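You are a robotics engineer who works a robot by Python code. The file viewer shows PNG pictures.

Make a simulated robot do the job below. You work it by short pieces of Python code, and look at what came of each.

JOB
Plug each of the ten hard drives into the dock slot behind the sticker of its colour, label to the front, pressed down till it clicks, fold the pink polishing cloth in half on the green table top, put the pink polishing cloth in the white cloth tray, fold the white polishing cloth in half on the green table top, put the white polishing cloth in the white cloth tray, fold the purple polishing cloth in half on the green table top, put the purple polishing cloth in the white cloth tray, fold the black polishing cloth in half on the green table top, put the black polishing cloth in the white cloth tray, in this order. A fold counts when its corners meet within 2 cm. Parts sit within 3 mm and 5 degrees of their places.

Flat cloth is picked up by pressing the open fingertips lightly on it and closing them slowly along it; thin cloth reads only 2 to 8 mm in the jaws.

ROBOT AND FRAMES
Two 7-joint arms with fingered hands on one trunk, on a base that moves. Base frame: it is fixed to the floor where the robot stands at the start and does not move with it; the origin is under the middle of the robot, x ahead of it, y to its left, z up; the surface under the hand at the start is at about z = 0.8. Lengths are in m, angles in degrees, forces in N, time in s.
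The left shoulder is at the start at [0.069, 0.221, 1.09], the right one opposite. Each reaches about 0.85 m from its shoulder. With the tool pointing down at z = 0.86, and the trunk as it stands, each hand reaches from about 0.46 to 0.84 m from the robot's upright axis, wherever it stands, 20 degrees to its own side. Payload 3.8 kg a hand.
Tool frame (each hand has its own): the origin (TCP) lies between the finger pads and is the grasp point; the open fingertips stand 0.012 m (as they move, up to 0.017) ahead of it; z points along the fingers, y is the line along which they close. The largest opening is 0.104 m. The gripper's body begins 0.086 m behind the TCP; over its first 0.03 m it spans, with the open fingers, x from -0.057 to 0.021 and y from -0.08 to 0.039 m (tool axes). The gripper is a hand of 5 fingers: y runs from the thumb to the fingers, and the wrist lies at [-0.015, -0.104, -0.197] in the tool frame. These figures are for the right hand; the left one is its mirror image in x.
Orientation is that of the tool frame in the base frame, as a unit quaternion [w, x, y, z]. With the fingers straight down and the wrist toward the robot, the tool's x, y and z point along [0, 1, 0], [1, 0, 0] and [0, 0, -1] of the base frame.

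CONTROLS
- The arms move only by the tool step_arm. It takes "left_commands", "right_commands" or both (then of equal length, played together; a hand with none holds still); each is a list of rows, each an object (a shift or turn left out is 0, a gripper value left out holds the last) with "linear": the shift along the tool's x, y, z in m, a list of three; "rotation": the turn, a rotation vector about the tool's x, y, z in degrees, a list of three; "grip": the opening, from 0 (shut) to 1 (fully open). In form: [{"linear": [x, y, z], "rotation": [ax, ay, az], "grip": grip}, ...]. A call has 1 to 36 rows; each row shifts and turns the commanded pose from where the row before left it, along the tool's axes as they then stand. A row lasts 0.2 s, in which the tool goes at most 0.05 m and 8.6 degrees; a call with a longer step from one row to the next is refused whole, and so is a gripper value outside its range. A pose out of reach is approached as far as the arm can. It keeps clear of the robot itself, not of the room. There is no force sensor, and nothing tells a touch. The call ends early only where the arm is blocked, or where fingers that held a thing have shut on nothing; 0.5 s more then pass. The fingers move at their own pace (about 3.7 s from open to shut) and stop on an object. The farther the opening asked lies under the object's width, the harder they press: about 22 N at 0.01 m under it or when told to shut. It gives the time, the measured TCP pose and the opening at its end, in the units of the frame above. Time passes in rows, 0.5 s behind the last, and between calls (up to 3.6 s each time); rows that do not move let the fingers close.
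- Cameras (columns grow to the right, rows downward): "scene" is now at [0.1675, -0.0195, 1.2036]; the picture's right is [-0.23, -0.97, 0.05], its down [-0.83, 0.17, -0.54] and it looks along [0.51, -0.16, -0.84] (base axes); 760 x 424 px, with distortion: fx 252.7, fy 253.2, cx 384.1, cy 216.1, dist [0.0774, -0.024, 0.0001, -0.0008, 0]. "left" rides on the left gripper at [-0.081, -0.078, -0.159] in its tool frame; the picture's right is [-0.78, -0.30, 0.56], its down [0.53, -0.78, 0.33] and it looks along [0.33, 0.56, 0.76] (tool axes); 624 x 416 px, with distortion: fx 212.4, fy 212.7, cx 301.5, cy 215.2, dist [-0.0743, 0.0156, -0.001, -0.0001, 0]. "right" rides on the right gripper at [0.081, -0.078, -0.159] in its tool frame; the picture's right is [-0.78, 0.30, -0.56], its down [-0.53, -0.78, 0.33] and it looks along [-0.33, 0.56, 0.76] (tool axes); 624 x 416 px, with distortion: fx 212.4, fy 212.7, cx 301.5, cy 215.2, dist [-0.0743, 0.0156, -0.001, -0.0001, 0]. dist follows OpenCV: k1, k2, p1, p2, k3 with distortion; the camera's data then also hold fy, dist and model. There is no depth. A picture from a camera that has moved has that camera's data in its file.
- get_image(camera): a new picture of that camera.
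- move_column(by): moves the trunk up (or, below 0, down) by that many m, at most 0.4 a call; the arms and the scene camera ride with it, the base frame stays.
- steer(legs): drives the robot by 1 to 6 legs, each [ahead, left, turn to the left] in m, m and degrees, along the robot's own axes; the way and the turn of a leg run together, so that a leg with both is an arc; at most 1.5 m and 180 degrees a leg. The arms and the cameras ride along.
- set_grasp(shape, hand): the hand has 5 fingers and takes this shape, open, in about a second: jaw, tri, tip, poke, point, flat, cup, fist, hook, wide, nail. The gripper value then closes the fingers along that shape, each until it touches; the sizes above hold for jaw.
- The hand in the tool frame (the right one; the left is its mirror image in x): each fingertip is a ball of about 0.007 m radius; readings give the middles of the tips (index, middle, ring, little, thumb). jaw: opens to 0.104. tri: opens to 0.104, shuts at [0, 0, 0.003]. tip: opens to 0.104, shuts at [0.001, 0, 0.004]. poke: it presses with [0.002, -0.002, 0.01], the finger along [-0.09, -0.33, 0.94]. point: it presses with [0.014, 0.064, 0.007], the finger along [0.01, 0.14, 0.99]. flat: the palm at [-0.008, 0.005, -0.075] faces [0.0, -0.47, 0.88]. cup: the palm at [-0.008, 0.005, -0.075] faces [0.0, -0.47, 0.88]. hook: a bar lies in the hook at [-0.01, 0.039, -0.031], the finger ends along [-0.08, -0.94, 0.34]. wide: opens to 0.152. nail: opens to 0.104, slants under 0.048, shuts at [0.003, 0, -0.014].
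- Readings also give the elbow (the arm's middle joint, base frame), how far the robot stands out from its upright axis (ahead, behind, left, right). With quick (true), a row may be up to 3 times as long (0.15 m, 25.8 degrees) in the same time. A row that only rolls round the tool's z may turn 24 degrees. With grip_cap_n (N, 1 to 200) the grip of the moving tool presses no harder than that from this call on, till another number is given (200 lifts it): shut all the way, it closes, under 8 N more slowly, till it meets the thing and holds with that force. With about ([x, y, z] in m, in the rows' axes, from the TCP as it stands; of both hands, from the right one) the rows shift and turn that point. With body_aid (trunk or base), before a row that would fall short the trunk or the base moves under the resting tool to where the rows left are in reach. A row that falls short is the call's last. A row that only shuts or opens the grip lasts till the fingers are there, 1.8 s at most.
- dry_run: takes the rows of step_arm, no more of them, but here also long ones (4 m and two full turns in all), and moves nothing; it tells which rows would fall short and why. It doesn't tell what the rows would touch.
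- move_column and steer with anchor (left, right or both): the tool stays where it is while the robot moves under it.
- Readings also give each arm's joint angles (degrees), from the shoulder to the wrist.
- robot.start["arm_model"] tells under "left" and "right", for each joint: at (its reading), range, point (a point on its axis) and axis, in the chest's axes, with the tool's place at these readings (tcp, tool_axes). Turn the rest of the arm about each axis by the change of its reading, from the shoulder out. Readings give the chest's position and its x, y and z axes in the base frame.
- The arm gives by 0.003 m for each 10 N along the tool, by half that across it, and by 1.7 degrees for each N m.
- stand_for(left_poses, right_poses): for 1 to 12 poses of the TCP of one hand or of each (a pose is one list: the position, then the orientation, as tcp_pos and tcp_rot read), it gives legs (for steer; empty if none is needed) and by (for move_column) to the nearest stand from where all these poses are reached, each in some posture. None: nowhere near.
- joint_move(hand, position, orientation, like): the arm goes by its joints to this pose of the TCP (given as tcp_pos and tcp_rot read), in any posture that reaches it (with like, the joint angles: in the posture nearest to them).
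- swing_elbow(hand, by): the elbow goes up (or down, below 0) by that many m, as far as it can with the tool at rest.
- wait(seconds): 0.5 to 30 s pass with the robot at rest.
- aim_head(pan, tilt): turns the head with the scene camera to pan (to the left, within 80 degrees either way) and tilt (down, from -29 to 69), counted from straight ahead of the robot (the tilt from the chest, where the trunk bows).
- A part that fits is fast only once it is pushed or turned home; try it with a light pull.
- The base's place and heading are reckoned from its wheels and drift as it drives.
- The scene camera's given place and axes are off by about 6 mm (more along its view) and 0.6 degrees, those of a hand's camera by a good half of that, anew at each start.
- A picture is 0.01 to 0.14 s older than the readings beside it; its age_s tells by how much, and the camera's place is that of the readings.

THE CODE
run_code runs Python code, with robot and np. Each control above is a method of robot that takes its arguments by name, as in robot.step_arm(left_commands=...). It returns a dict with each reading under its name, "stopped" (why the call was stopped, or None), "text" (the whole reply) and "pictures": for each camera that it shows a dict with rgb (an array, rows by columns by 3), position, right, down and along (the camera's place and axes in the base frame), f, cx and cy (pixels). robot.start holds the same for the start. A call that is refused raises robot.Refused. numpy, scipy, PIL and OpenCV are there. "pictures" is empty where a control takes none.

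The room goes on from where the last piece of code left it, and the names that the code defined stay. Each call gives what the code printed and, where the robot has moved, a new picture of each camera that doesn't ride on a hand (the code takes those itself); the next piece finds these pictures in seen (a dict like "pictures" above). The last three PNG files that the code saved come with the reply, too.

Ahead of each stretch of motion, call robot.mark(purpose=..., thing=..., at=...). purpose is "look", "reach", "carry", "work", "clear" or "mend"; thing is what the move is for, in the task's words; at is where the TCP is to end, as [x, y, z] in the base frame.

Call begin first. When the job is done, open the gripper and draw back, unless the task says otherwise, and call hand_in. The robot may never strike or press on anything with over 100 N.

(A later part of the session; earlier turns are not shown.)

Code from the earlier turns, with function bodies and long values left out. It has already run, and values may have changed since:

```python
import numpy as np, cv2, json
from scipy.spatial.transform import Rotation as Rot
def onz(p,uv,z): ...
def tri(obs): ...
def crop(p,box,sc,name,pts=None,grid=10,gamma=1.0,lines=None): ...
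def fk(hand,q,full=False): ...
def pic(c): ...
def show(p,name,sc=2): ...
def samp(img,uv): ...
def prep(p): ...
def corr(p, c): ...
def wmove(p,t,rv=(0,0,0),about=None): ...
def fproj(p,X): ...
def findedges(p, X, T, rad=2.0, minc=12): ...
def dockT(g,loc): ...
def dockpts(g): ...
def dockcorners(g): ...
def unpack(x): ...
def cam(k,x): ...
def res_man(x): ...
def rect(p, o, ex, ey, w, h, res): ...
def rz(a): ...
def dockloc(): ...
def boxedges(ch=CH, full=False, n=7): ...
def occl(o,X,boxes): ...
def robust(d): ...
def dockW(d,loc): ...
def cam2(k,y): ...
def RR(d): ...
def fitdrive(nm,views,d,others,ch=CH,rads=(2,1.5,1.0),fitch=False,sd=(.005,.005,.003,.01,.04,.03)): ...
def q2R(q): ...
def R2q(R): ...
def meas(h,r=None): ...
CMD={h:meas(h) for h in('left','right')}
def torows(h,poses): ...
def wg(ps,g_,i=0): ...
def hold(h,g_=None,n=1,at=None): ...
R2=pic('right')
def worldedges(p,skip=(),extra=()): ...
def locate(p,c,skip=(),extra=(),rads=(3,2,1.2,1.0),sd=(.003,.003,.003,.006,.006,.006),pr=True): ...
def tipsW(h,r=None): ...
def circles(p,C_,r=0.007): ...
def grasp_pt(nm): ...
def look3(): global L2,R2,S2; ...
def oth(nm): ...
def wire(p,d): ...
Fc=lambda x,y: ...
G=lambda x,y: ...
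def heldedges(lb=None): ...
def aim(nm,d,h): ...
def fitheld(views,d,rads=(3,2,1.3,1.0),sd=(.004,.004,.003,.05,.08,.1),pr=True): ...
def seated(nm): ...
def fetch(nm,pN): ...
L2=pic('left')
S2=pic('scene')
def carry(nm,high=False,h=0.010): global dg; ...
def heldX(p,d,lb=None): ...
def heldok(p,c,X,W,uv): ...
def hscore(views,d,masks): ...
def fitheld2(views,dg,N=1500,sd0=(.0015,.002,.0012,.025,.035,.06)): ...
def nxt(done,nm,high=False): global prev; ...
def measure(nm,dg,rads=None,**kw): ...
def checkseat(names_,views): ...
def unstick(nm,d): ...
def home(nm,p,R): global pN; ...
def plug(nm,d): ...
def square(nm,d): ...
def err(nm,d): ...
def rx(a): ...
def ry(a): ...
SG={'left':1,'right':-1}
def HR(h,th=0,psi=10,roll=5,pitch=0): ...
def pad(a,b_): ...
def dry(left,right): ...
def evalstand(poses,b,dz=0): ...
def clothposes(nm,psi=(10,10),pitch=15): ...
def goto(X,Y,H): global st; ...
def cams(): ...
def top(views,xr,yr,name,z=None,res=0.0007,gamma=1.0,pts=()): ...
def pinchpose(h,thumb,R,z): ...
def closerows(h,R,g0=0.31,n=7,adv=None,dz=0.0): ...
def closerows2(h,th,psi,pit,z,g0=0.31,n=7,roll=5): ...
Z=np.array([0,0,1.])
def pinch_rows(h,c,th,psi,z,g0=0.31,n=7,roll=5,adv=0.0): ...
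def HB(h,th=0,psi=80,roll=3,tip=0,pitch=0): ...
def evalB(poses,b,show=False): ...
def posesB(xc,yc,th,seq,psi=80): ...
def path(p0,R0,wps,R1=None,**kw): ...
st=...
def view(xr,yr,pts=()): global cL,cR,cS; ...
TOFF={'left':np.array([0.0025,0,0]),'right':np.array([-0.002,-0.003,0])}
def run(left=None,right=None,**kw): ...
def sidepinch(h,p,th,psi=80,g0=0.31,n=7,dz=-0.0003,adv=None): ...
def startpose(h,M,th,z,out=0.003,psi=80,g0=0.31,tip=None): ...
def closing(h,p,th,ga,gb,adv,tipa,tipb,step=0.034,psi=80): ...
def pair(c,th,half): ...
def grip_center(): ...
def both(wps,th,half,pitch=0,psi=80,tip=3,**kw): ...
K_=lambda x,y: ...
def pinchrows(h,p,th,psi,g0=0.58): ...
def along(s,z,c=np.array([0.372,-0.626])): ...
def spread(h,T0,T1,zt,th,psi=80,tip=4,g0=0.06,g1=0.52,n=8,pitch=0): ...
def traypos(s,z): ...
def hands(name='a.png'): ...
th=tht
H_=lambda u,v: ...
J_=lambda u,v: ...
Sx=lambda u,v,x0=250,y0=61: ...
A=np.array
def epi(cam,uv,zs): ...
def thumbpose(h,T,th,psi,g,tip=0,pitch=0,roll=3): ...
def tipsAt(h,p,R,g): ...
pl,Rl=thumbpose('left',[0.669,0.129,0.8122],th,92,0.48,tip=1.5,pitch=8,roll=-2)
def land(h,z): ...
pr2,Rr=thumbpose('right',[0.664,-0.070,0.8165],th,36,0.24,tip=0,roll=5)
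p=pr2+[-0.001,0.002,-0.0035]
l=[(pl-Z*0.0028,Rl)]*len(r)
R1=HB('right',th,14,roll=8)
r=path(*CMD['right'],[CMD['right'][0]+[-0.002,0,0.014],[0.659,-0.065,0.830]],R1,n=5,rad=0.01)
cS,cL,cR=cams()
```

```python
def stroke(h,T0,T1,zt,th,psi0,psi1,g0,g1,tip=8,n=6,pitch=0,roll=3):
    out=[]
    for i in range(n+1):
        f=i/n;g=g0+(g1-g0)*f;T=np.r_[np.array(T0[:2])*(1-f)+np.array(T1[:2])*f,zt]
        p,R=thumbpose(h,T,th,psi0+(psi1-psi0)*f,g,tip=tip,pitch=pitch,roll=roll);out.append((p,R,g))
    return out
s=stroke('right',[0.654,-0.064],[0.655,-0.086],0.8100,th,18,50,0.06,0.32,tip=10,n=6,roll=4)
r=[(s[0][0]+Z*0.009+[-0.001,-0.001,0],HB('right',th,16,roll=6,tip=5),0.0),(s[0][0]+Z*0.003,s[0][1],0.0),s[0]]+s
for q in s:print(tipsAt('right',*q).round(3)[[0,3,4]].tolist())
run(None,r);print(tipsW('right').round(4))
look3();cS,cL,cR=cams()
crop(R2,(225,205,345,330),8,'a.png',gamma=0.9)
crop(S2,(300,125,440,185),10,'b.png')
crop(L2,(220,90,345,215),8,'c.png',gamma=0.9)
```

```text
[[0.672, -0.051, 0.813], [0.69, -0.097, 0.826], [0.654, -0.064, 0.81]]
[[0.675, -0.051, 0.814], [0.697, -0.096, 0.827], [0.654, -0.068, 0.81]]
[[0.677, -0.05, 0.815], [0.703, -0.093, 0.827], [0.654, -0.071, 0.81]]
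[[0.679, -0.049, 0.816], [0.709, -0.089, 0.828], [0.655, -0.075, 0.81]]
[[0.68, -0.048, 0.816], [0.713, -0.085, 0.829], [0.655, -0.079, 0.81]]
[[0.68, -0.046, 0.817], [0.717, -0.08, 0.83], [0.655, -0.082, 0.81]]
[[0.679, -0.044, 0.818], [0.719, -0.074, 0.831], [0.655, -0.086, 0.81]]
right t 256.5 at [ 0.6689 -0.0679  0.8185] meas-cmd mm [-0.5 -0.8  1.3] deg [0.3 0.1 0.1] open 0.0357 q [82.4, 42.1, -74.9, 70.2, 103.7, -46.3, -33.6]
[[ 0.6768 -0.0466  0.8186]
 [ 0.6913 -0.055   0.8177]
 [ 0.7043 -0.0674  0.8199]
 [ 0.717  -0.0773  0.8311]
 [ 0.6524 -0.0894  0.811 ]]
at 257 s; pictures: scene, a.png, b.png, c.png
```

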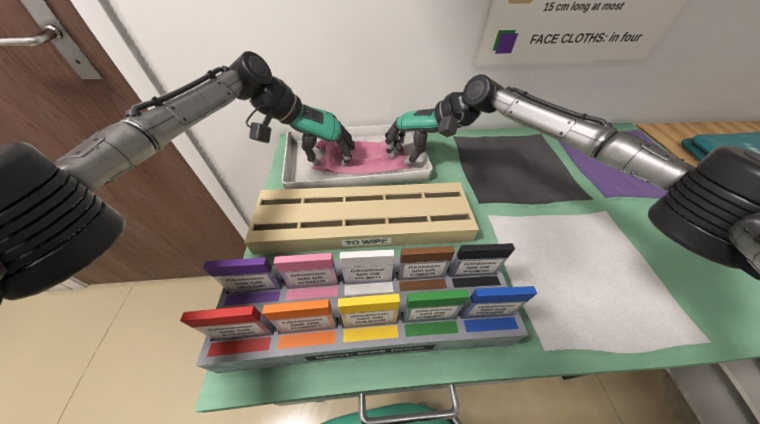

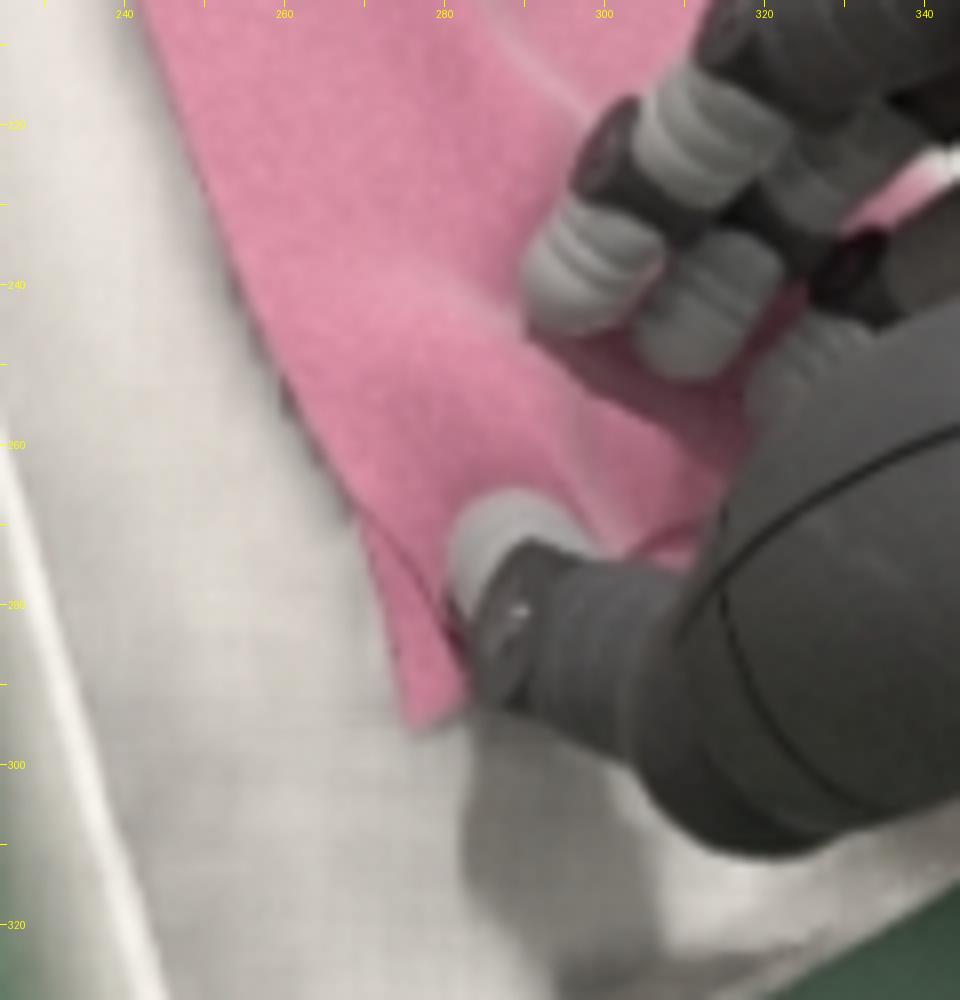

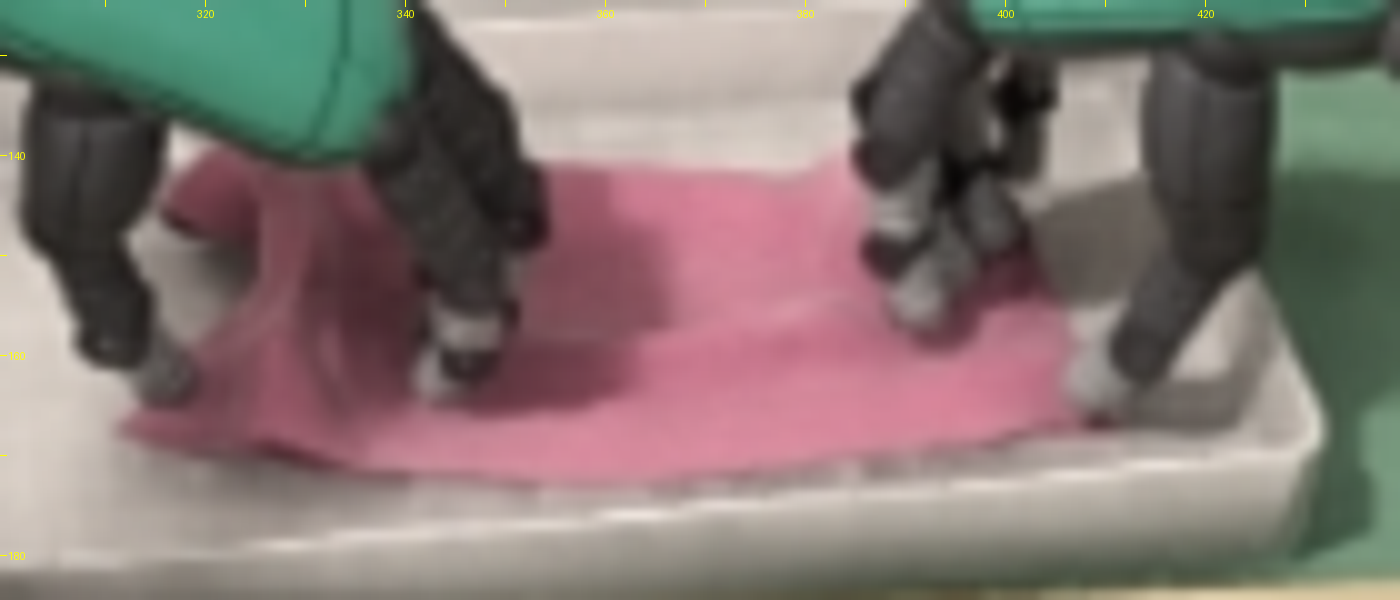

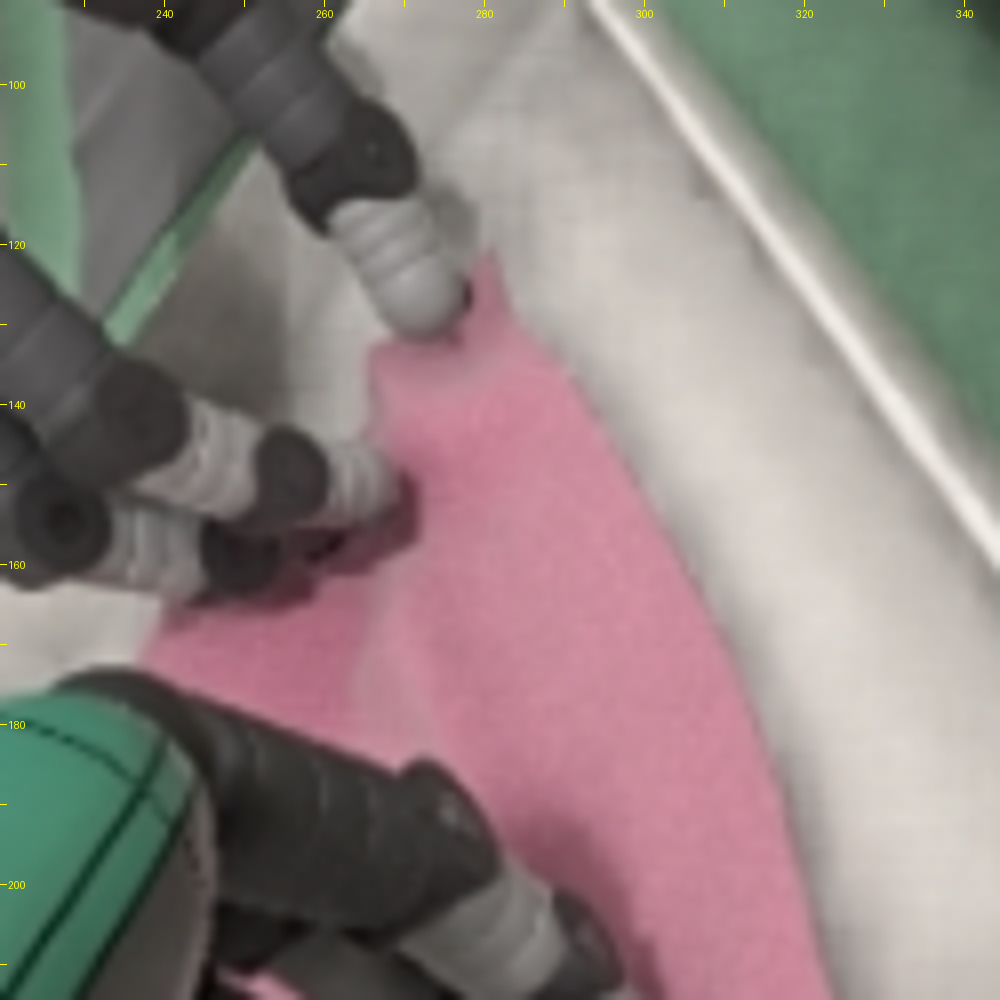

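```python
l=stroke('left',[0.669,0.129],[0.657,0.143],0.8098,th,92,83,0.48,0.60,tip=2.0,n=4,pitch=8,roll=-2)[1:]
for q in l:print(tipsAt('left',*q).round(4)[[0,4]].tolist())
robot.mark(purpose='mend',thing='pink polishing cloth',at=l[-1][0].tolist())
if dry(l,hold('right',None,len(l))):
    run(l,None);print(tipsW('left').round(4))
    view((0.55,0.82),(-0.15,0.22))
    crop(L2,(250,190,390,330),7,'b.png',gamma=0.9)
```

```text
[[0.664, 0.0637, 0.8102], [0.666, 0.1325, 0.8098]]
[[0.664, 0.0641, 0.8107], [0.663, 0.136, 0.8098]]
[[0.6642, 0.0646, 0.8112], [0.66, 0.1395, 0.8098]]
[[0.6646, 0.0653, 0.8118], [0.657, 0.143, 0.8098]]
every row is in reach
left t 258.4 at [0.6624 0.1042 0.815 ] meas-cmd mm [-0.7 -0.3  0.2] deg [ 0.   0.1 -0. ] open 0.0616 q [88.1, 18.1, -77.9, 51.8, 104.4, -57.6, -63.9]
[[0.6636 0.0655 0.8117]
 [0.6798 0.0679 0.8154]
 [0.696  0.0699 0.8216]
 [0.7085 0.0713 0.8358]
 [0.6558 0.1442 0.8099]]
at 258 s; pictures: scene, a.png, c.png, b.png
```

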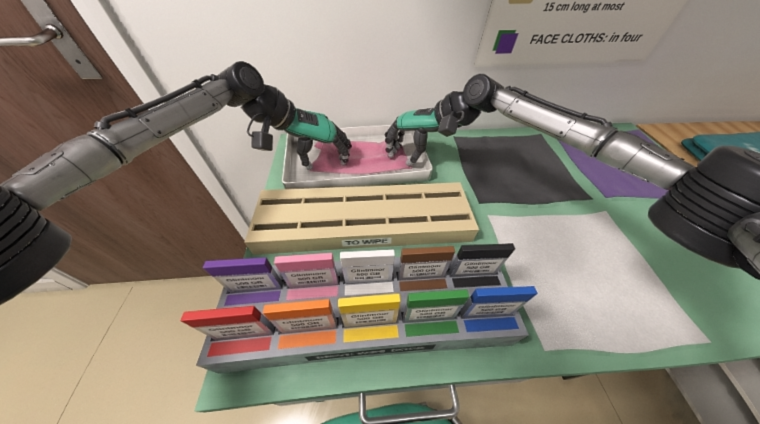

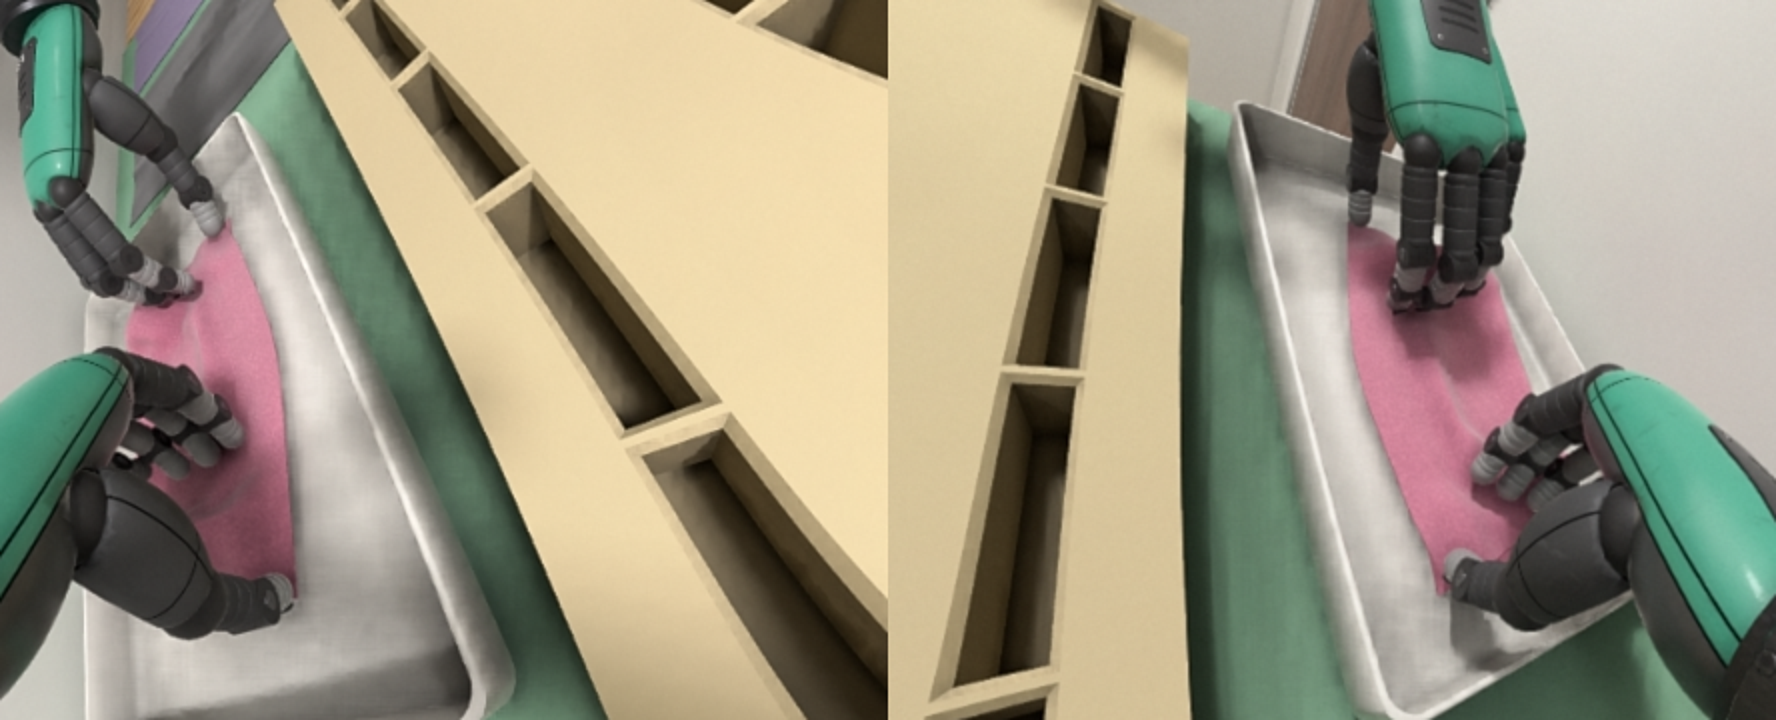

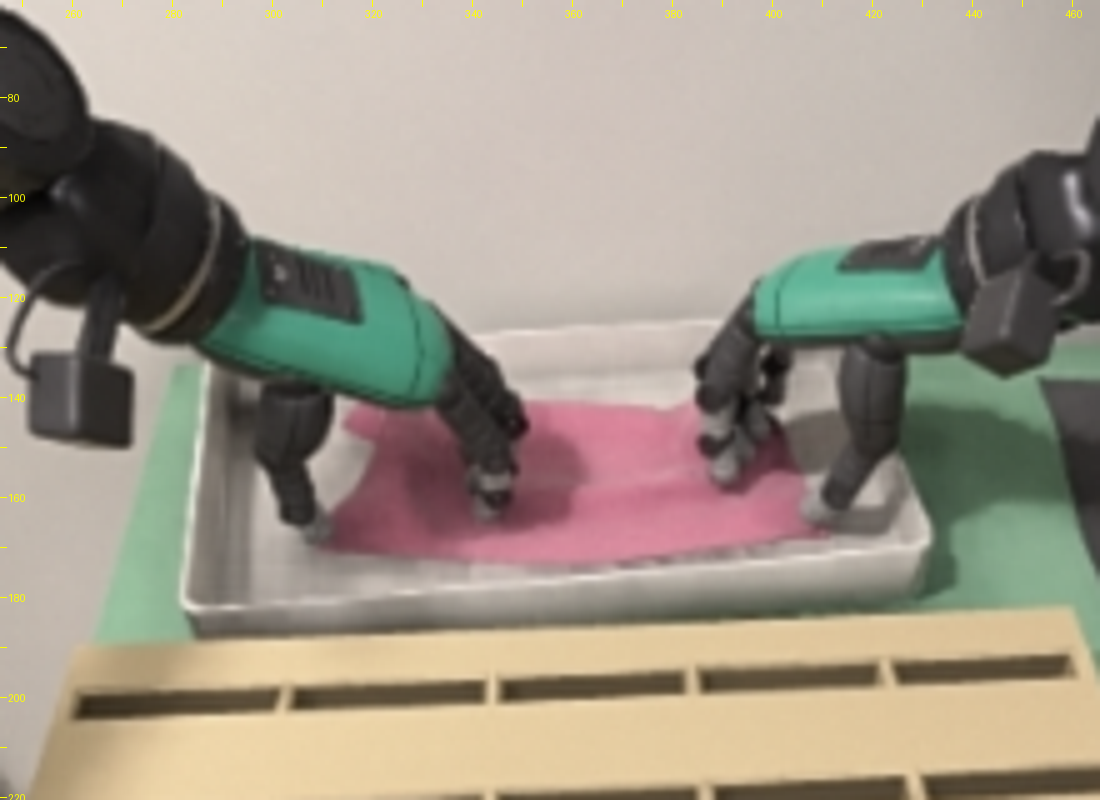

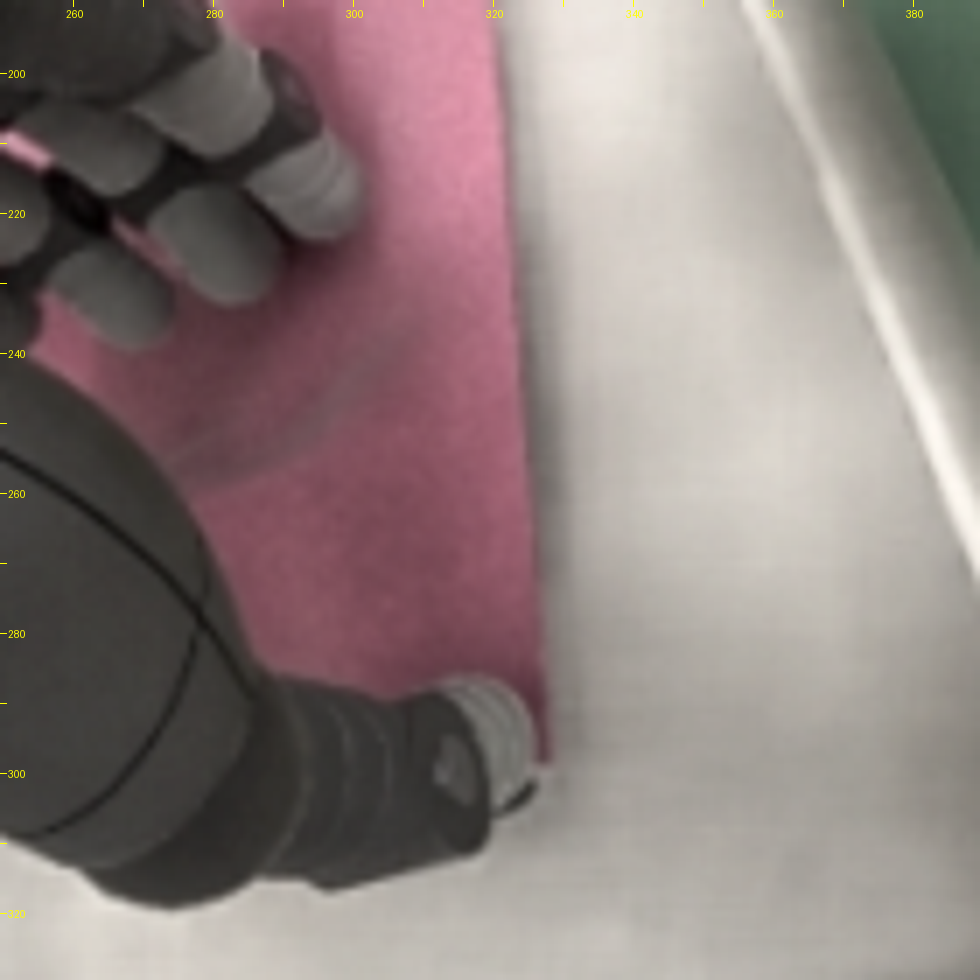

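```python
bx,by,bh=st['robot x, y, heading'];tb=np.radians(bh)
def rel(ax,ay,z):
    bx,by,bh=st['robot x, y, heading'];return np.array([bx,by,z])+rz(np.radians(bh))@[ax,ay,0]
PSI=20
l=path(*CMD['left'],[CMD['left'][0]+Z*0.07,rel(0.52,0.11,0.975)],HB('left',tb,PSI,tip=1.2),n=10,rad=0.05)
r=path(*CMD['right'],[CMD['right'][0]+Z*0.07,rel(0.52,-0.11,0.975)],HB('right',tb,PSI,tip=1.2),n=10,rad=0.05)
# no turning until the fingertips are above the rim
def delay_rot(ps,R0,R1,k):
    rv=Rot.from_matrix(R0.T@R1).as_rotvec();N=len(ps)
    return [(q[0],R0@Rot.from_rotvec(rv*max(0,i+1-k)/(N-k)).as_matrix()) for i,q in enumerate(ps)]
l=delay_rot(l,CMD['left'][1],l[-1][1],2);r=delay_rot(r,CMD['right'][1],r[-1][1],2)
l=wg(l,0.55,3);r=wg(r,0.55,3)
print([round(np.linalg.norm(x['rotation']),1) for x in torows('left',l)],[q[0][2].round(3) for q in l])
robot.mark(purpose='clear',thing='pink polishing cloth',at=l[-1][0].tolist())
if dry(l,r):
    run(l,r);print([(k,v) for k,v in st.items() if 'elbow' in k])
    look3();cS,cL,cR=cams()
    top([cS,cL,cR],(0.57,0.81),(-0.15,0.22),'b.png',z=0.805,res=0.0006)
    crop(S2,(270,105,450,195),8,'c.png')
```

```text
[np.float64(0.0), np.float64(0.0), np.float64(8.1), np.float64(8.1), np.float64(8.1), np.float64(8.1), np.float64(8.1), np.float64(8.1), np.float64(8.1), np.float64(8.1)] [np.float64(0.823), np.float64(0.845), np.float64(0.876), np.float64(0.9), np.float64(0.916), np.float64(0.931), np.float64(0.946), np.float64(0.961), np.float64(0.971), np.float64(0.975)]
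every row is in reach
left t 261.0 at [0.5049 0.1836 0.9756] meas-cmd mm [-0.5 -1.4  0.6] deg [ 0.  -0.2  0.1] open 0.0569 q [111.4, 56.3, -86.6, 118.7, 74.8, -67.9, 47.5]
right t 261.0 at [ 0.5199 -0.0364  0.9746] meas-cmd mm [-0.  -1.9 -0.4] deg [-0.1 -0.1 -0. ] open 0.0558 q [106.8, 55.8, -81.6, 118.6, 73.4, -70.3, 47.0]
[('left_elbow', [0.216, 0.5019, 1.123]), ('right_elbow', [0.28, -0.3899, 1.11])]
at 261 s; pictures: scene, b.png, c.png
```

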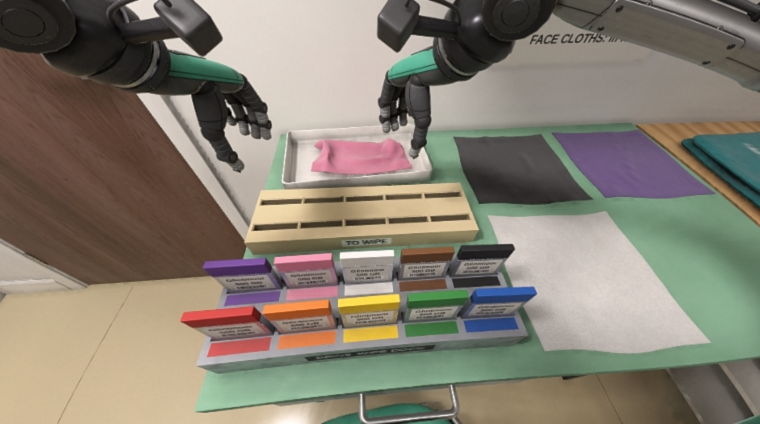

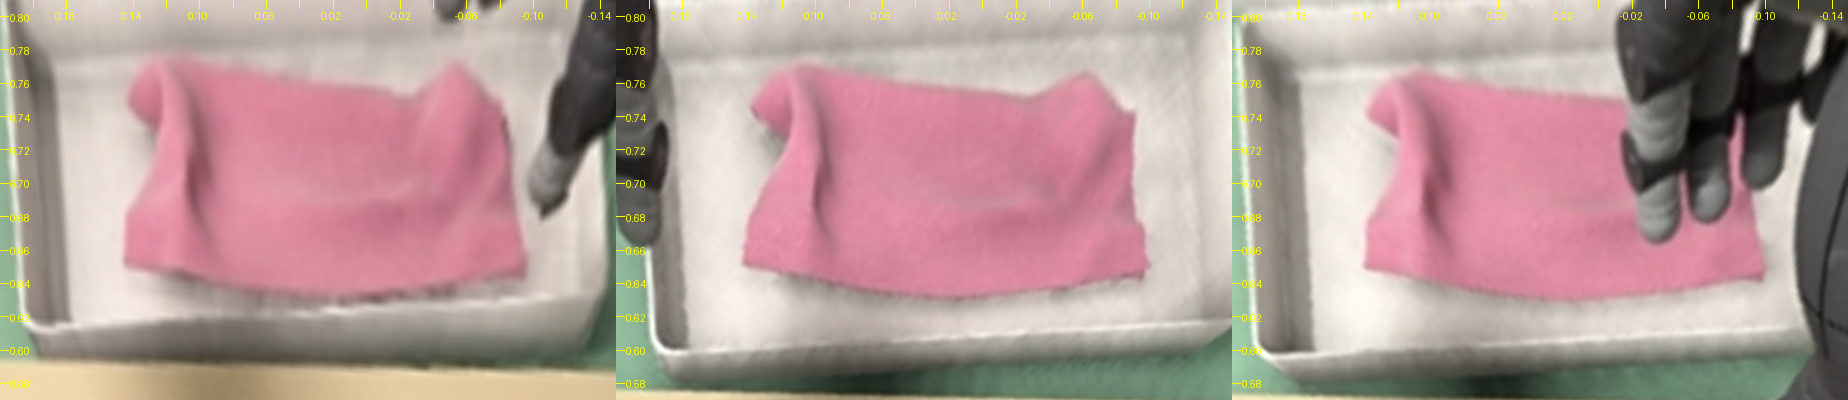

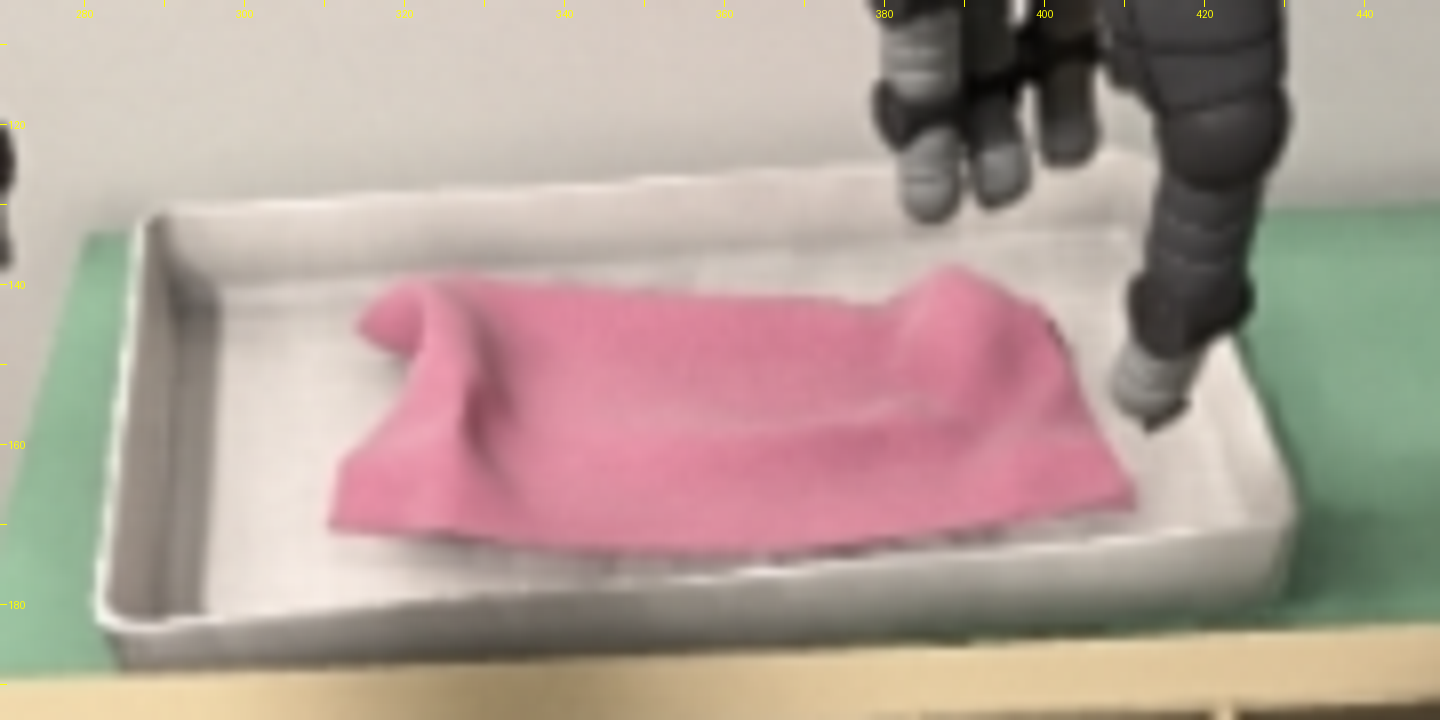

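```python
crop(S2,(170,230,550,380),4,'a.png')
```

```text
at 261 s; pictures: a.png
```

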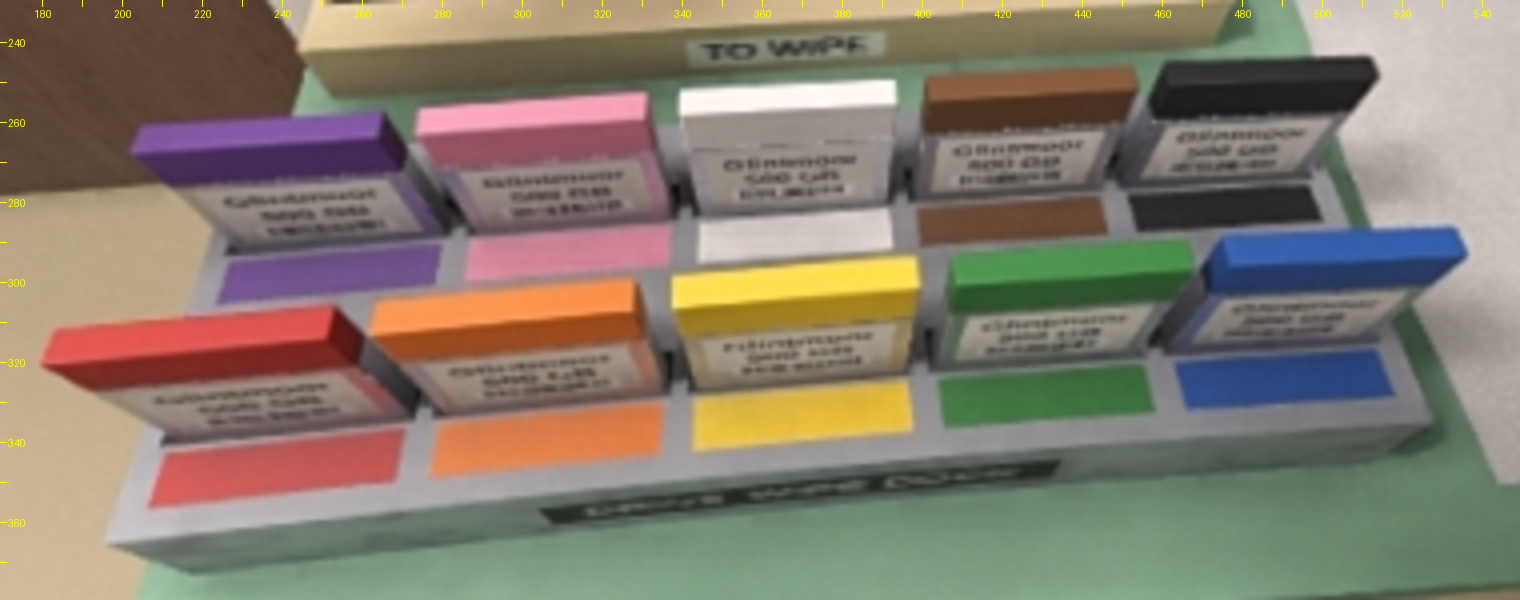

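```python
top([cS],(0.20,0.82),(-0.80,-0.16),'b.png',res=0.0007)
thw=-0.035
def PS2(c,th,hf,psi=20,pitch=0):
    w=pair(c,th,hf);return {h:(w[h],HB(h,th,psi,tip=1.2,pitch=pitch)) for h in SG}
for b in ((-0.22,-0.355,-2),(-0.20,-0.355,-2),(-0.25,-0.355,-2)):
    poses={h:[] for h in SG}
    for c,pt in (([0.275,-0.347,0.81],0),([0.28,-0.36,1.03],0),([0.28,-0.36,1.03],20),([0.40,-0.365,0.88],0),([0.31,-0.36,0.815],0),([0.38,-0.365,0.81],0)):
        P=PS2(c,thw,0.097,pitch=pt)
        for h in SG:poses[h].append(P[h])
    print(b,evalB(poses,b))
```

```text
(-0.22, -0.355, -2) [([20, 25, 9, 48, 28, 45], 1.0), ([22, 26, 11, 49, 29, 46], 1.0)]
(-0.2, -0.355, -2) [([16, 21, 6, 43, 24, 40], 1.0), ([18, 22, 7, 44, 25, 41], 1.0)]
(-0.25, -0.355, -2) [([27, 31, 15, 54, 35, 53], 1.0), ([29, 32, 17, 53, 36, 54], 0.99)]
at 261 s; pictures: b.png
```

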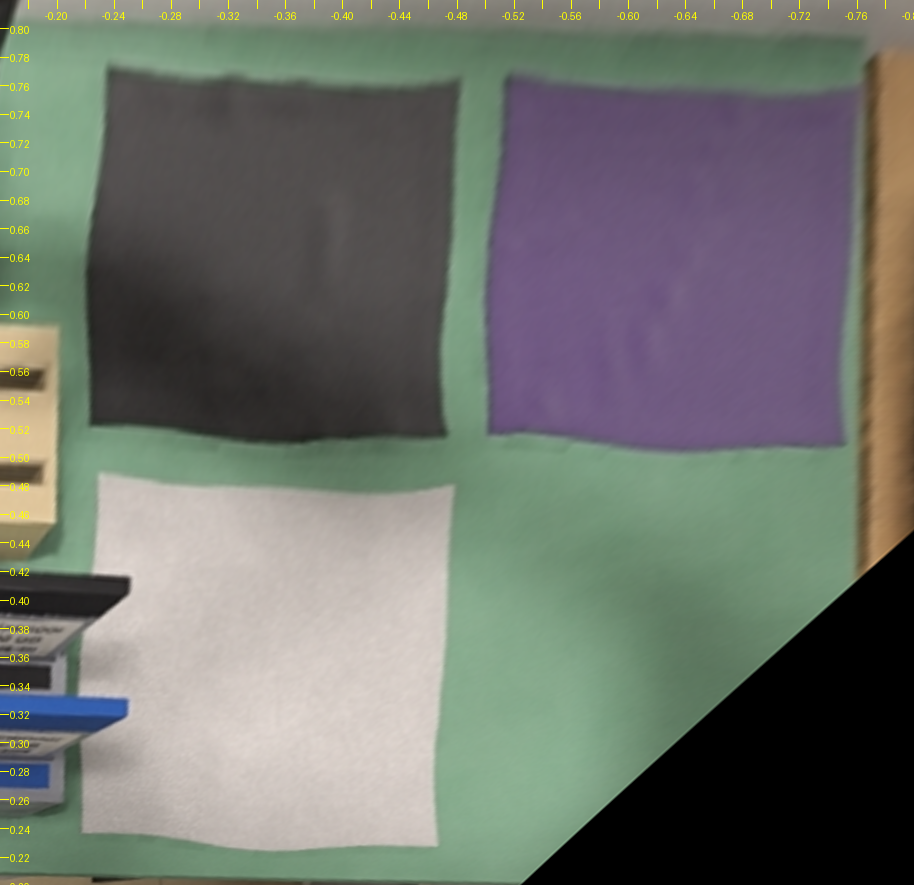

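```python
robot.mark(purpose='reach',thing='white polishing cloth',at=[0.275,-0.255,0.975])
goto(-0.245,-0.335,-2.0)
print(CMD['left'][0],CMD['right'][0],[(k,v) for k,v in st.items() if 'elbow' in k])
look3();cS,cL,cR=cams();hands('a.png')
top([cS,cL,cR],(0.18,0.53),(-0.53,-0.13),'b.png')
```

```text
base [-0.2468, -0.3422, -1.8] None
[ 0.2755 -0.2518  0.9756] [ 0.267  -0.4719  0.975 ] [('left_elbow', [0.0198, 0.0952, 1.123]), ('right_elbow', [-0.008, -0.799, 1.1099])]
at 265 s; pictures: scene, a.png, b.png
```

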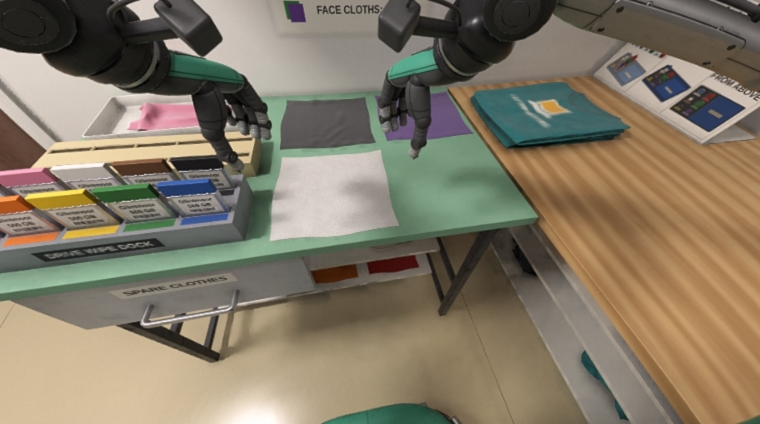

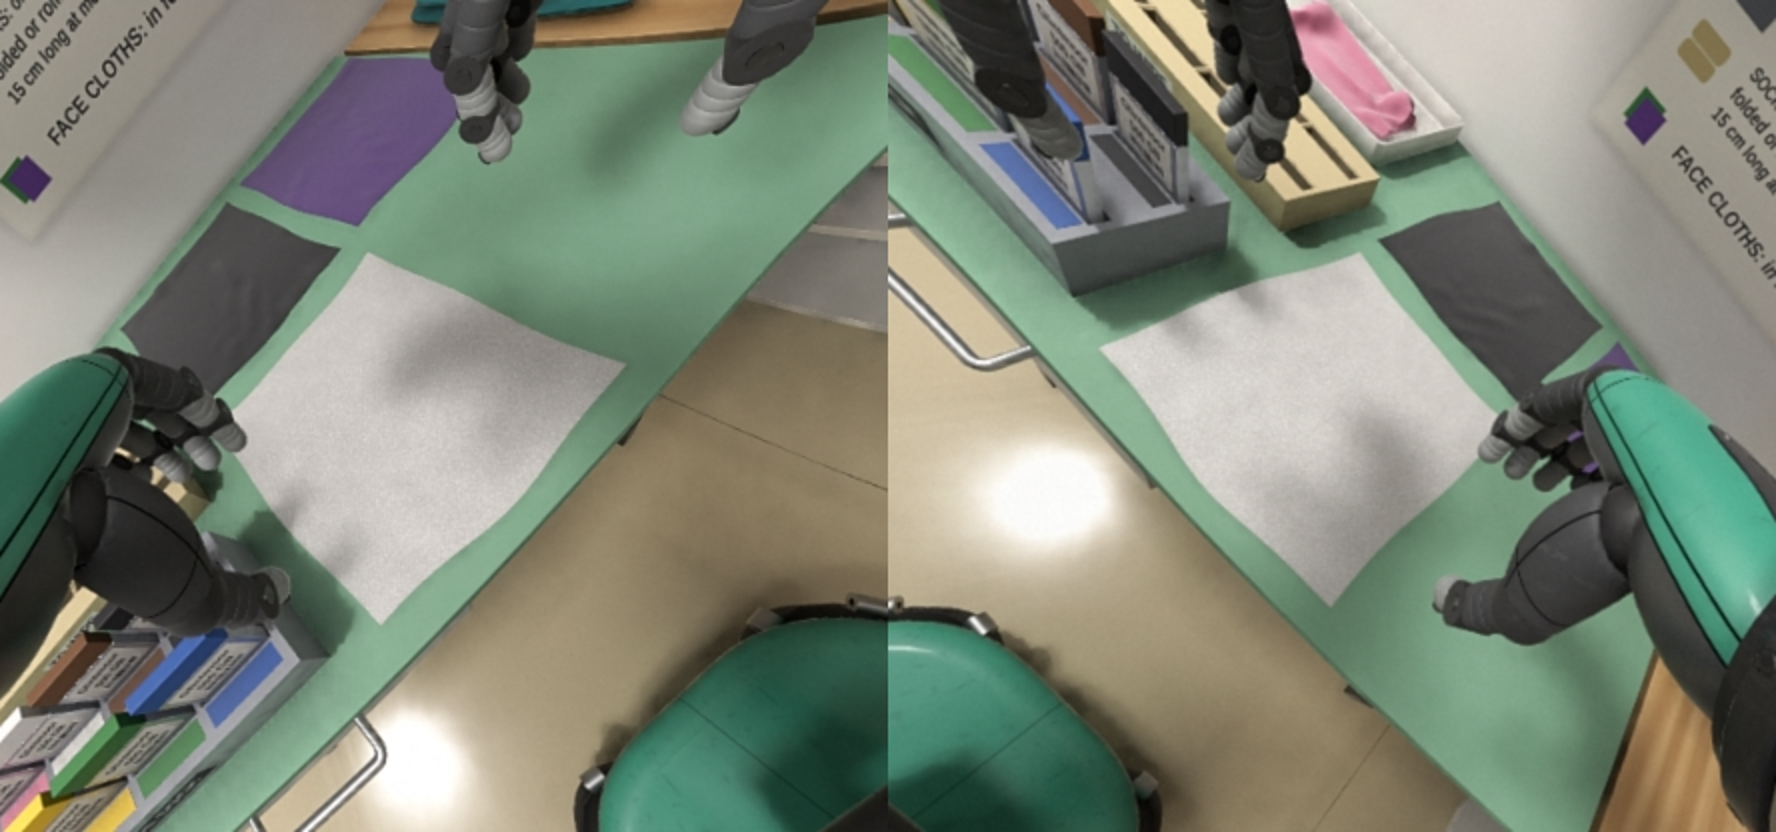

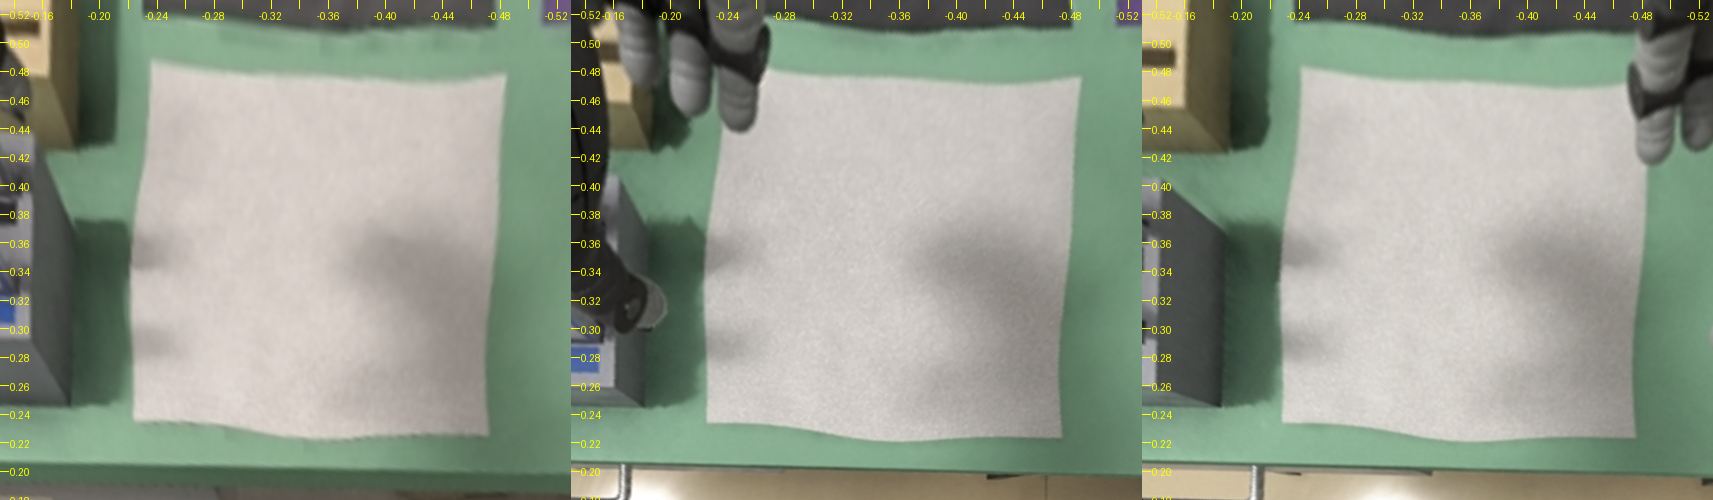

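```python
th=-0.04;PSI=15;G0=0.55
def cornerpose(h,C,th,z,psi=PSI,g=G0,ins=(0.007,0.017),tip=1.2):
    T=np.r_[C[:2],0]+rz(th)@[ins[0],-SG[h]*ins[1],0]
    R=HB(h,th,psi,tip=tip);p=T-R@(np.array([0,-(g*0.052+0.008),0.003])+TOFF[h]);p[2]=z;return p,R
pl,Rl=cornerpose('left',[0.234,-0.2255],th,0.8096);pr,Rr=cornerpose('right',[0.224,-0.4755],th,0.8092)
print(pl,pr,tipsAt('left',pl,Rl,G0).round(3))
l=path(*CMD['left'],[pl+[0,-0.005,0.06],pl+Z*0.004],Rl,n=7)+[(pl,Rl)];r=path(*CMD['right'],[pr+Z*0.06,pr+Z*0.004],Rr,n=7)+[(pr,Rr)]
robot.mark(purpose='reach',thing='white polishing cloth',at=pl.tolist())
if dry(l,r):
    run(l,r);print([(k,v) for k,v in st.items() if 'elbow' in k]);print(tipsW('left').round(4),tipsW('right').round(4))
    view((0.18,0.53),(-0.53,-0.13))
```

```text
[ 0.27449478 -0.25585724  0.8096    ] [ 0.2698275  -0.44830313  0.8092    ] [[ 0.307 -0.273  0.807]
 [ 0.312 -0.256  0.806]
 [ 0.317 -0.24   0.808]
 [ 0.324 -0.226  0.82 ]
 [ 0.24  -0.245  0.806]]
every row is in reach
left t 266.4 at [ 0.2747 -0.2559  0.8114] meas-cmd mm [ 0.2 -0.   1.8] deg [ 0.1  0.1 -0. ] open 0.0572 q [95.3, 54.2, -97.5, 118.8, 47.9, -56.8, 63.6]
right t 266.4 at [ 0.2701 -0.4473  0.8105] meas-cmd mm [0.3 1.  1.3] deg [ 0.1 -0.2  0. ] open 0.0558 q [90.7, 50.6, -92.6, 117.7, 45.5, -60.5, 64.8]
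[('left_elbow', [0.0289, 0.088, 1.0639]), ('right_elbow', [0.01, -0.7809, 1.0479])]
[[ 0.3074 -0.2725  0.8088]
 [ 0.3122 -0.2574  0.8079]
 [ 0.3175 -0.2399  0.8105]
 [ 0.3242 -0.2267  0.8216]
 [ 0.2394 -0.2453  0.808 ]] [[ 0.3028 -0.4331  0.8082]
 [ 0.3084 -0.4494  0.8069]
 [ 0.3112 -0.4665  0.8099]
 [ 0.3171 -0.4816  0.8216]
 [ 0.2336 -0.4557  0.8071]]
at 266 s; pictures: scene, a.png, b.png, c.png
```

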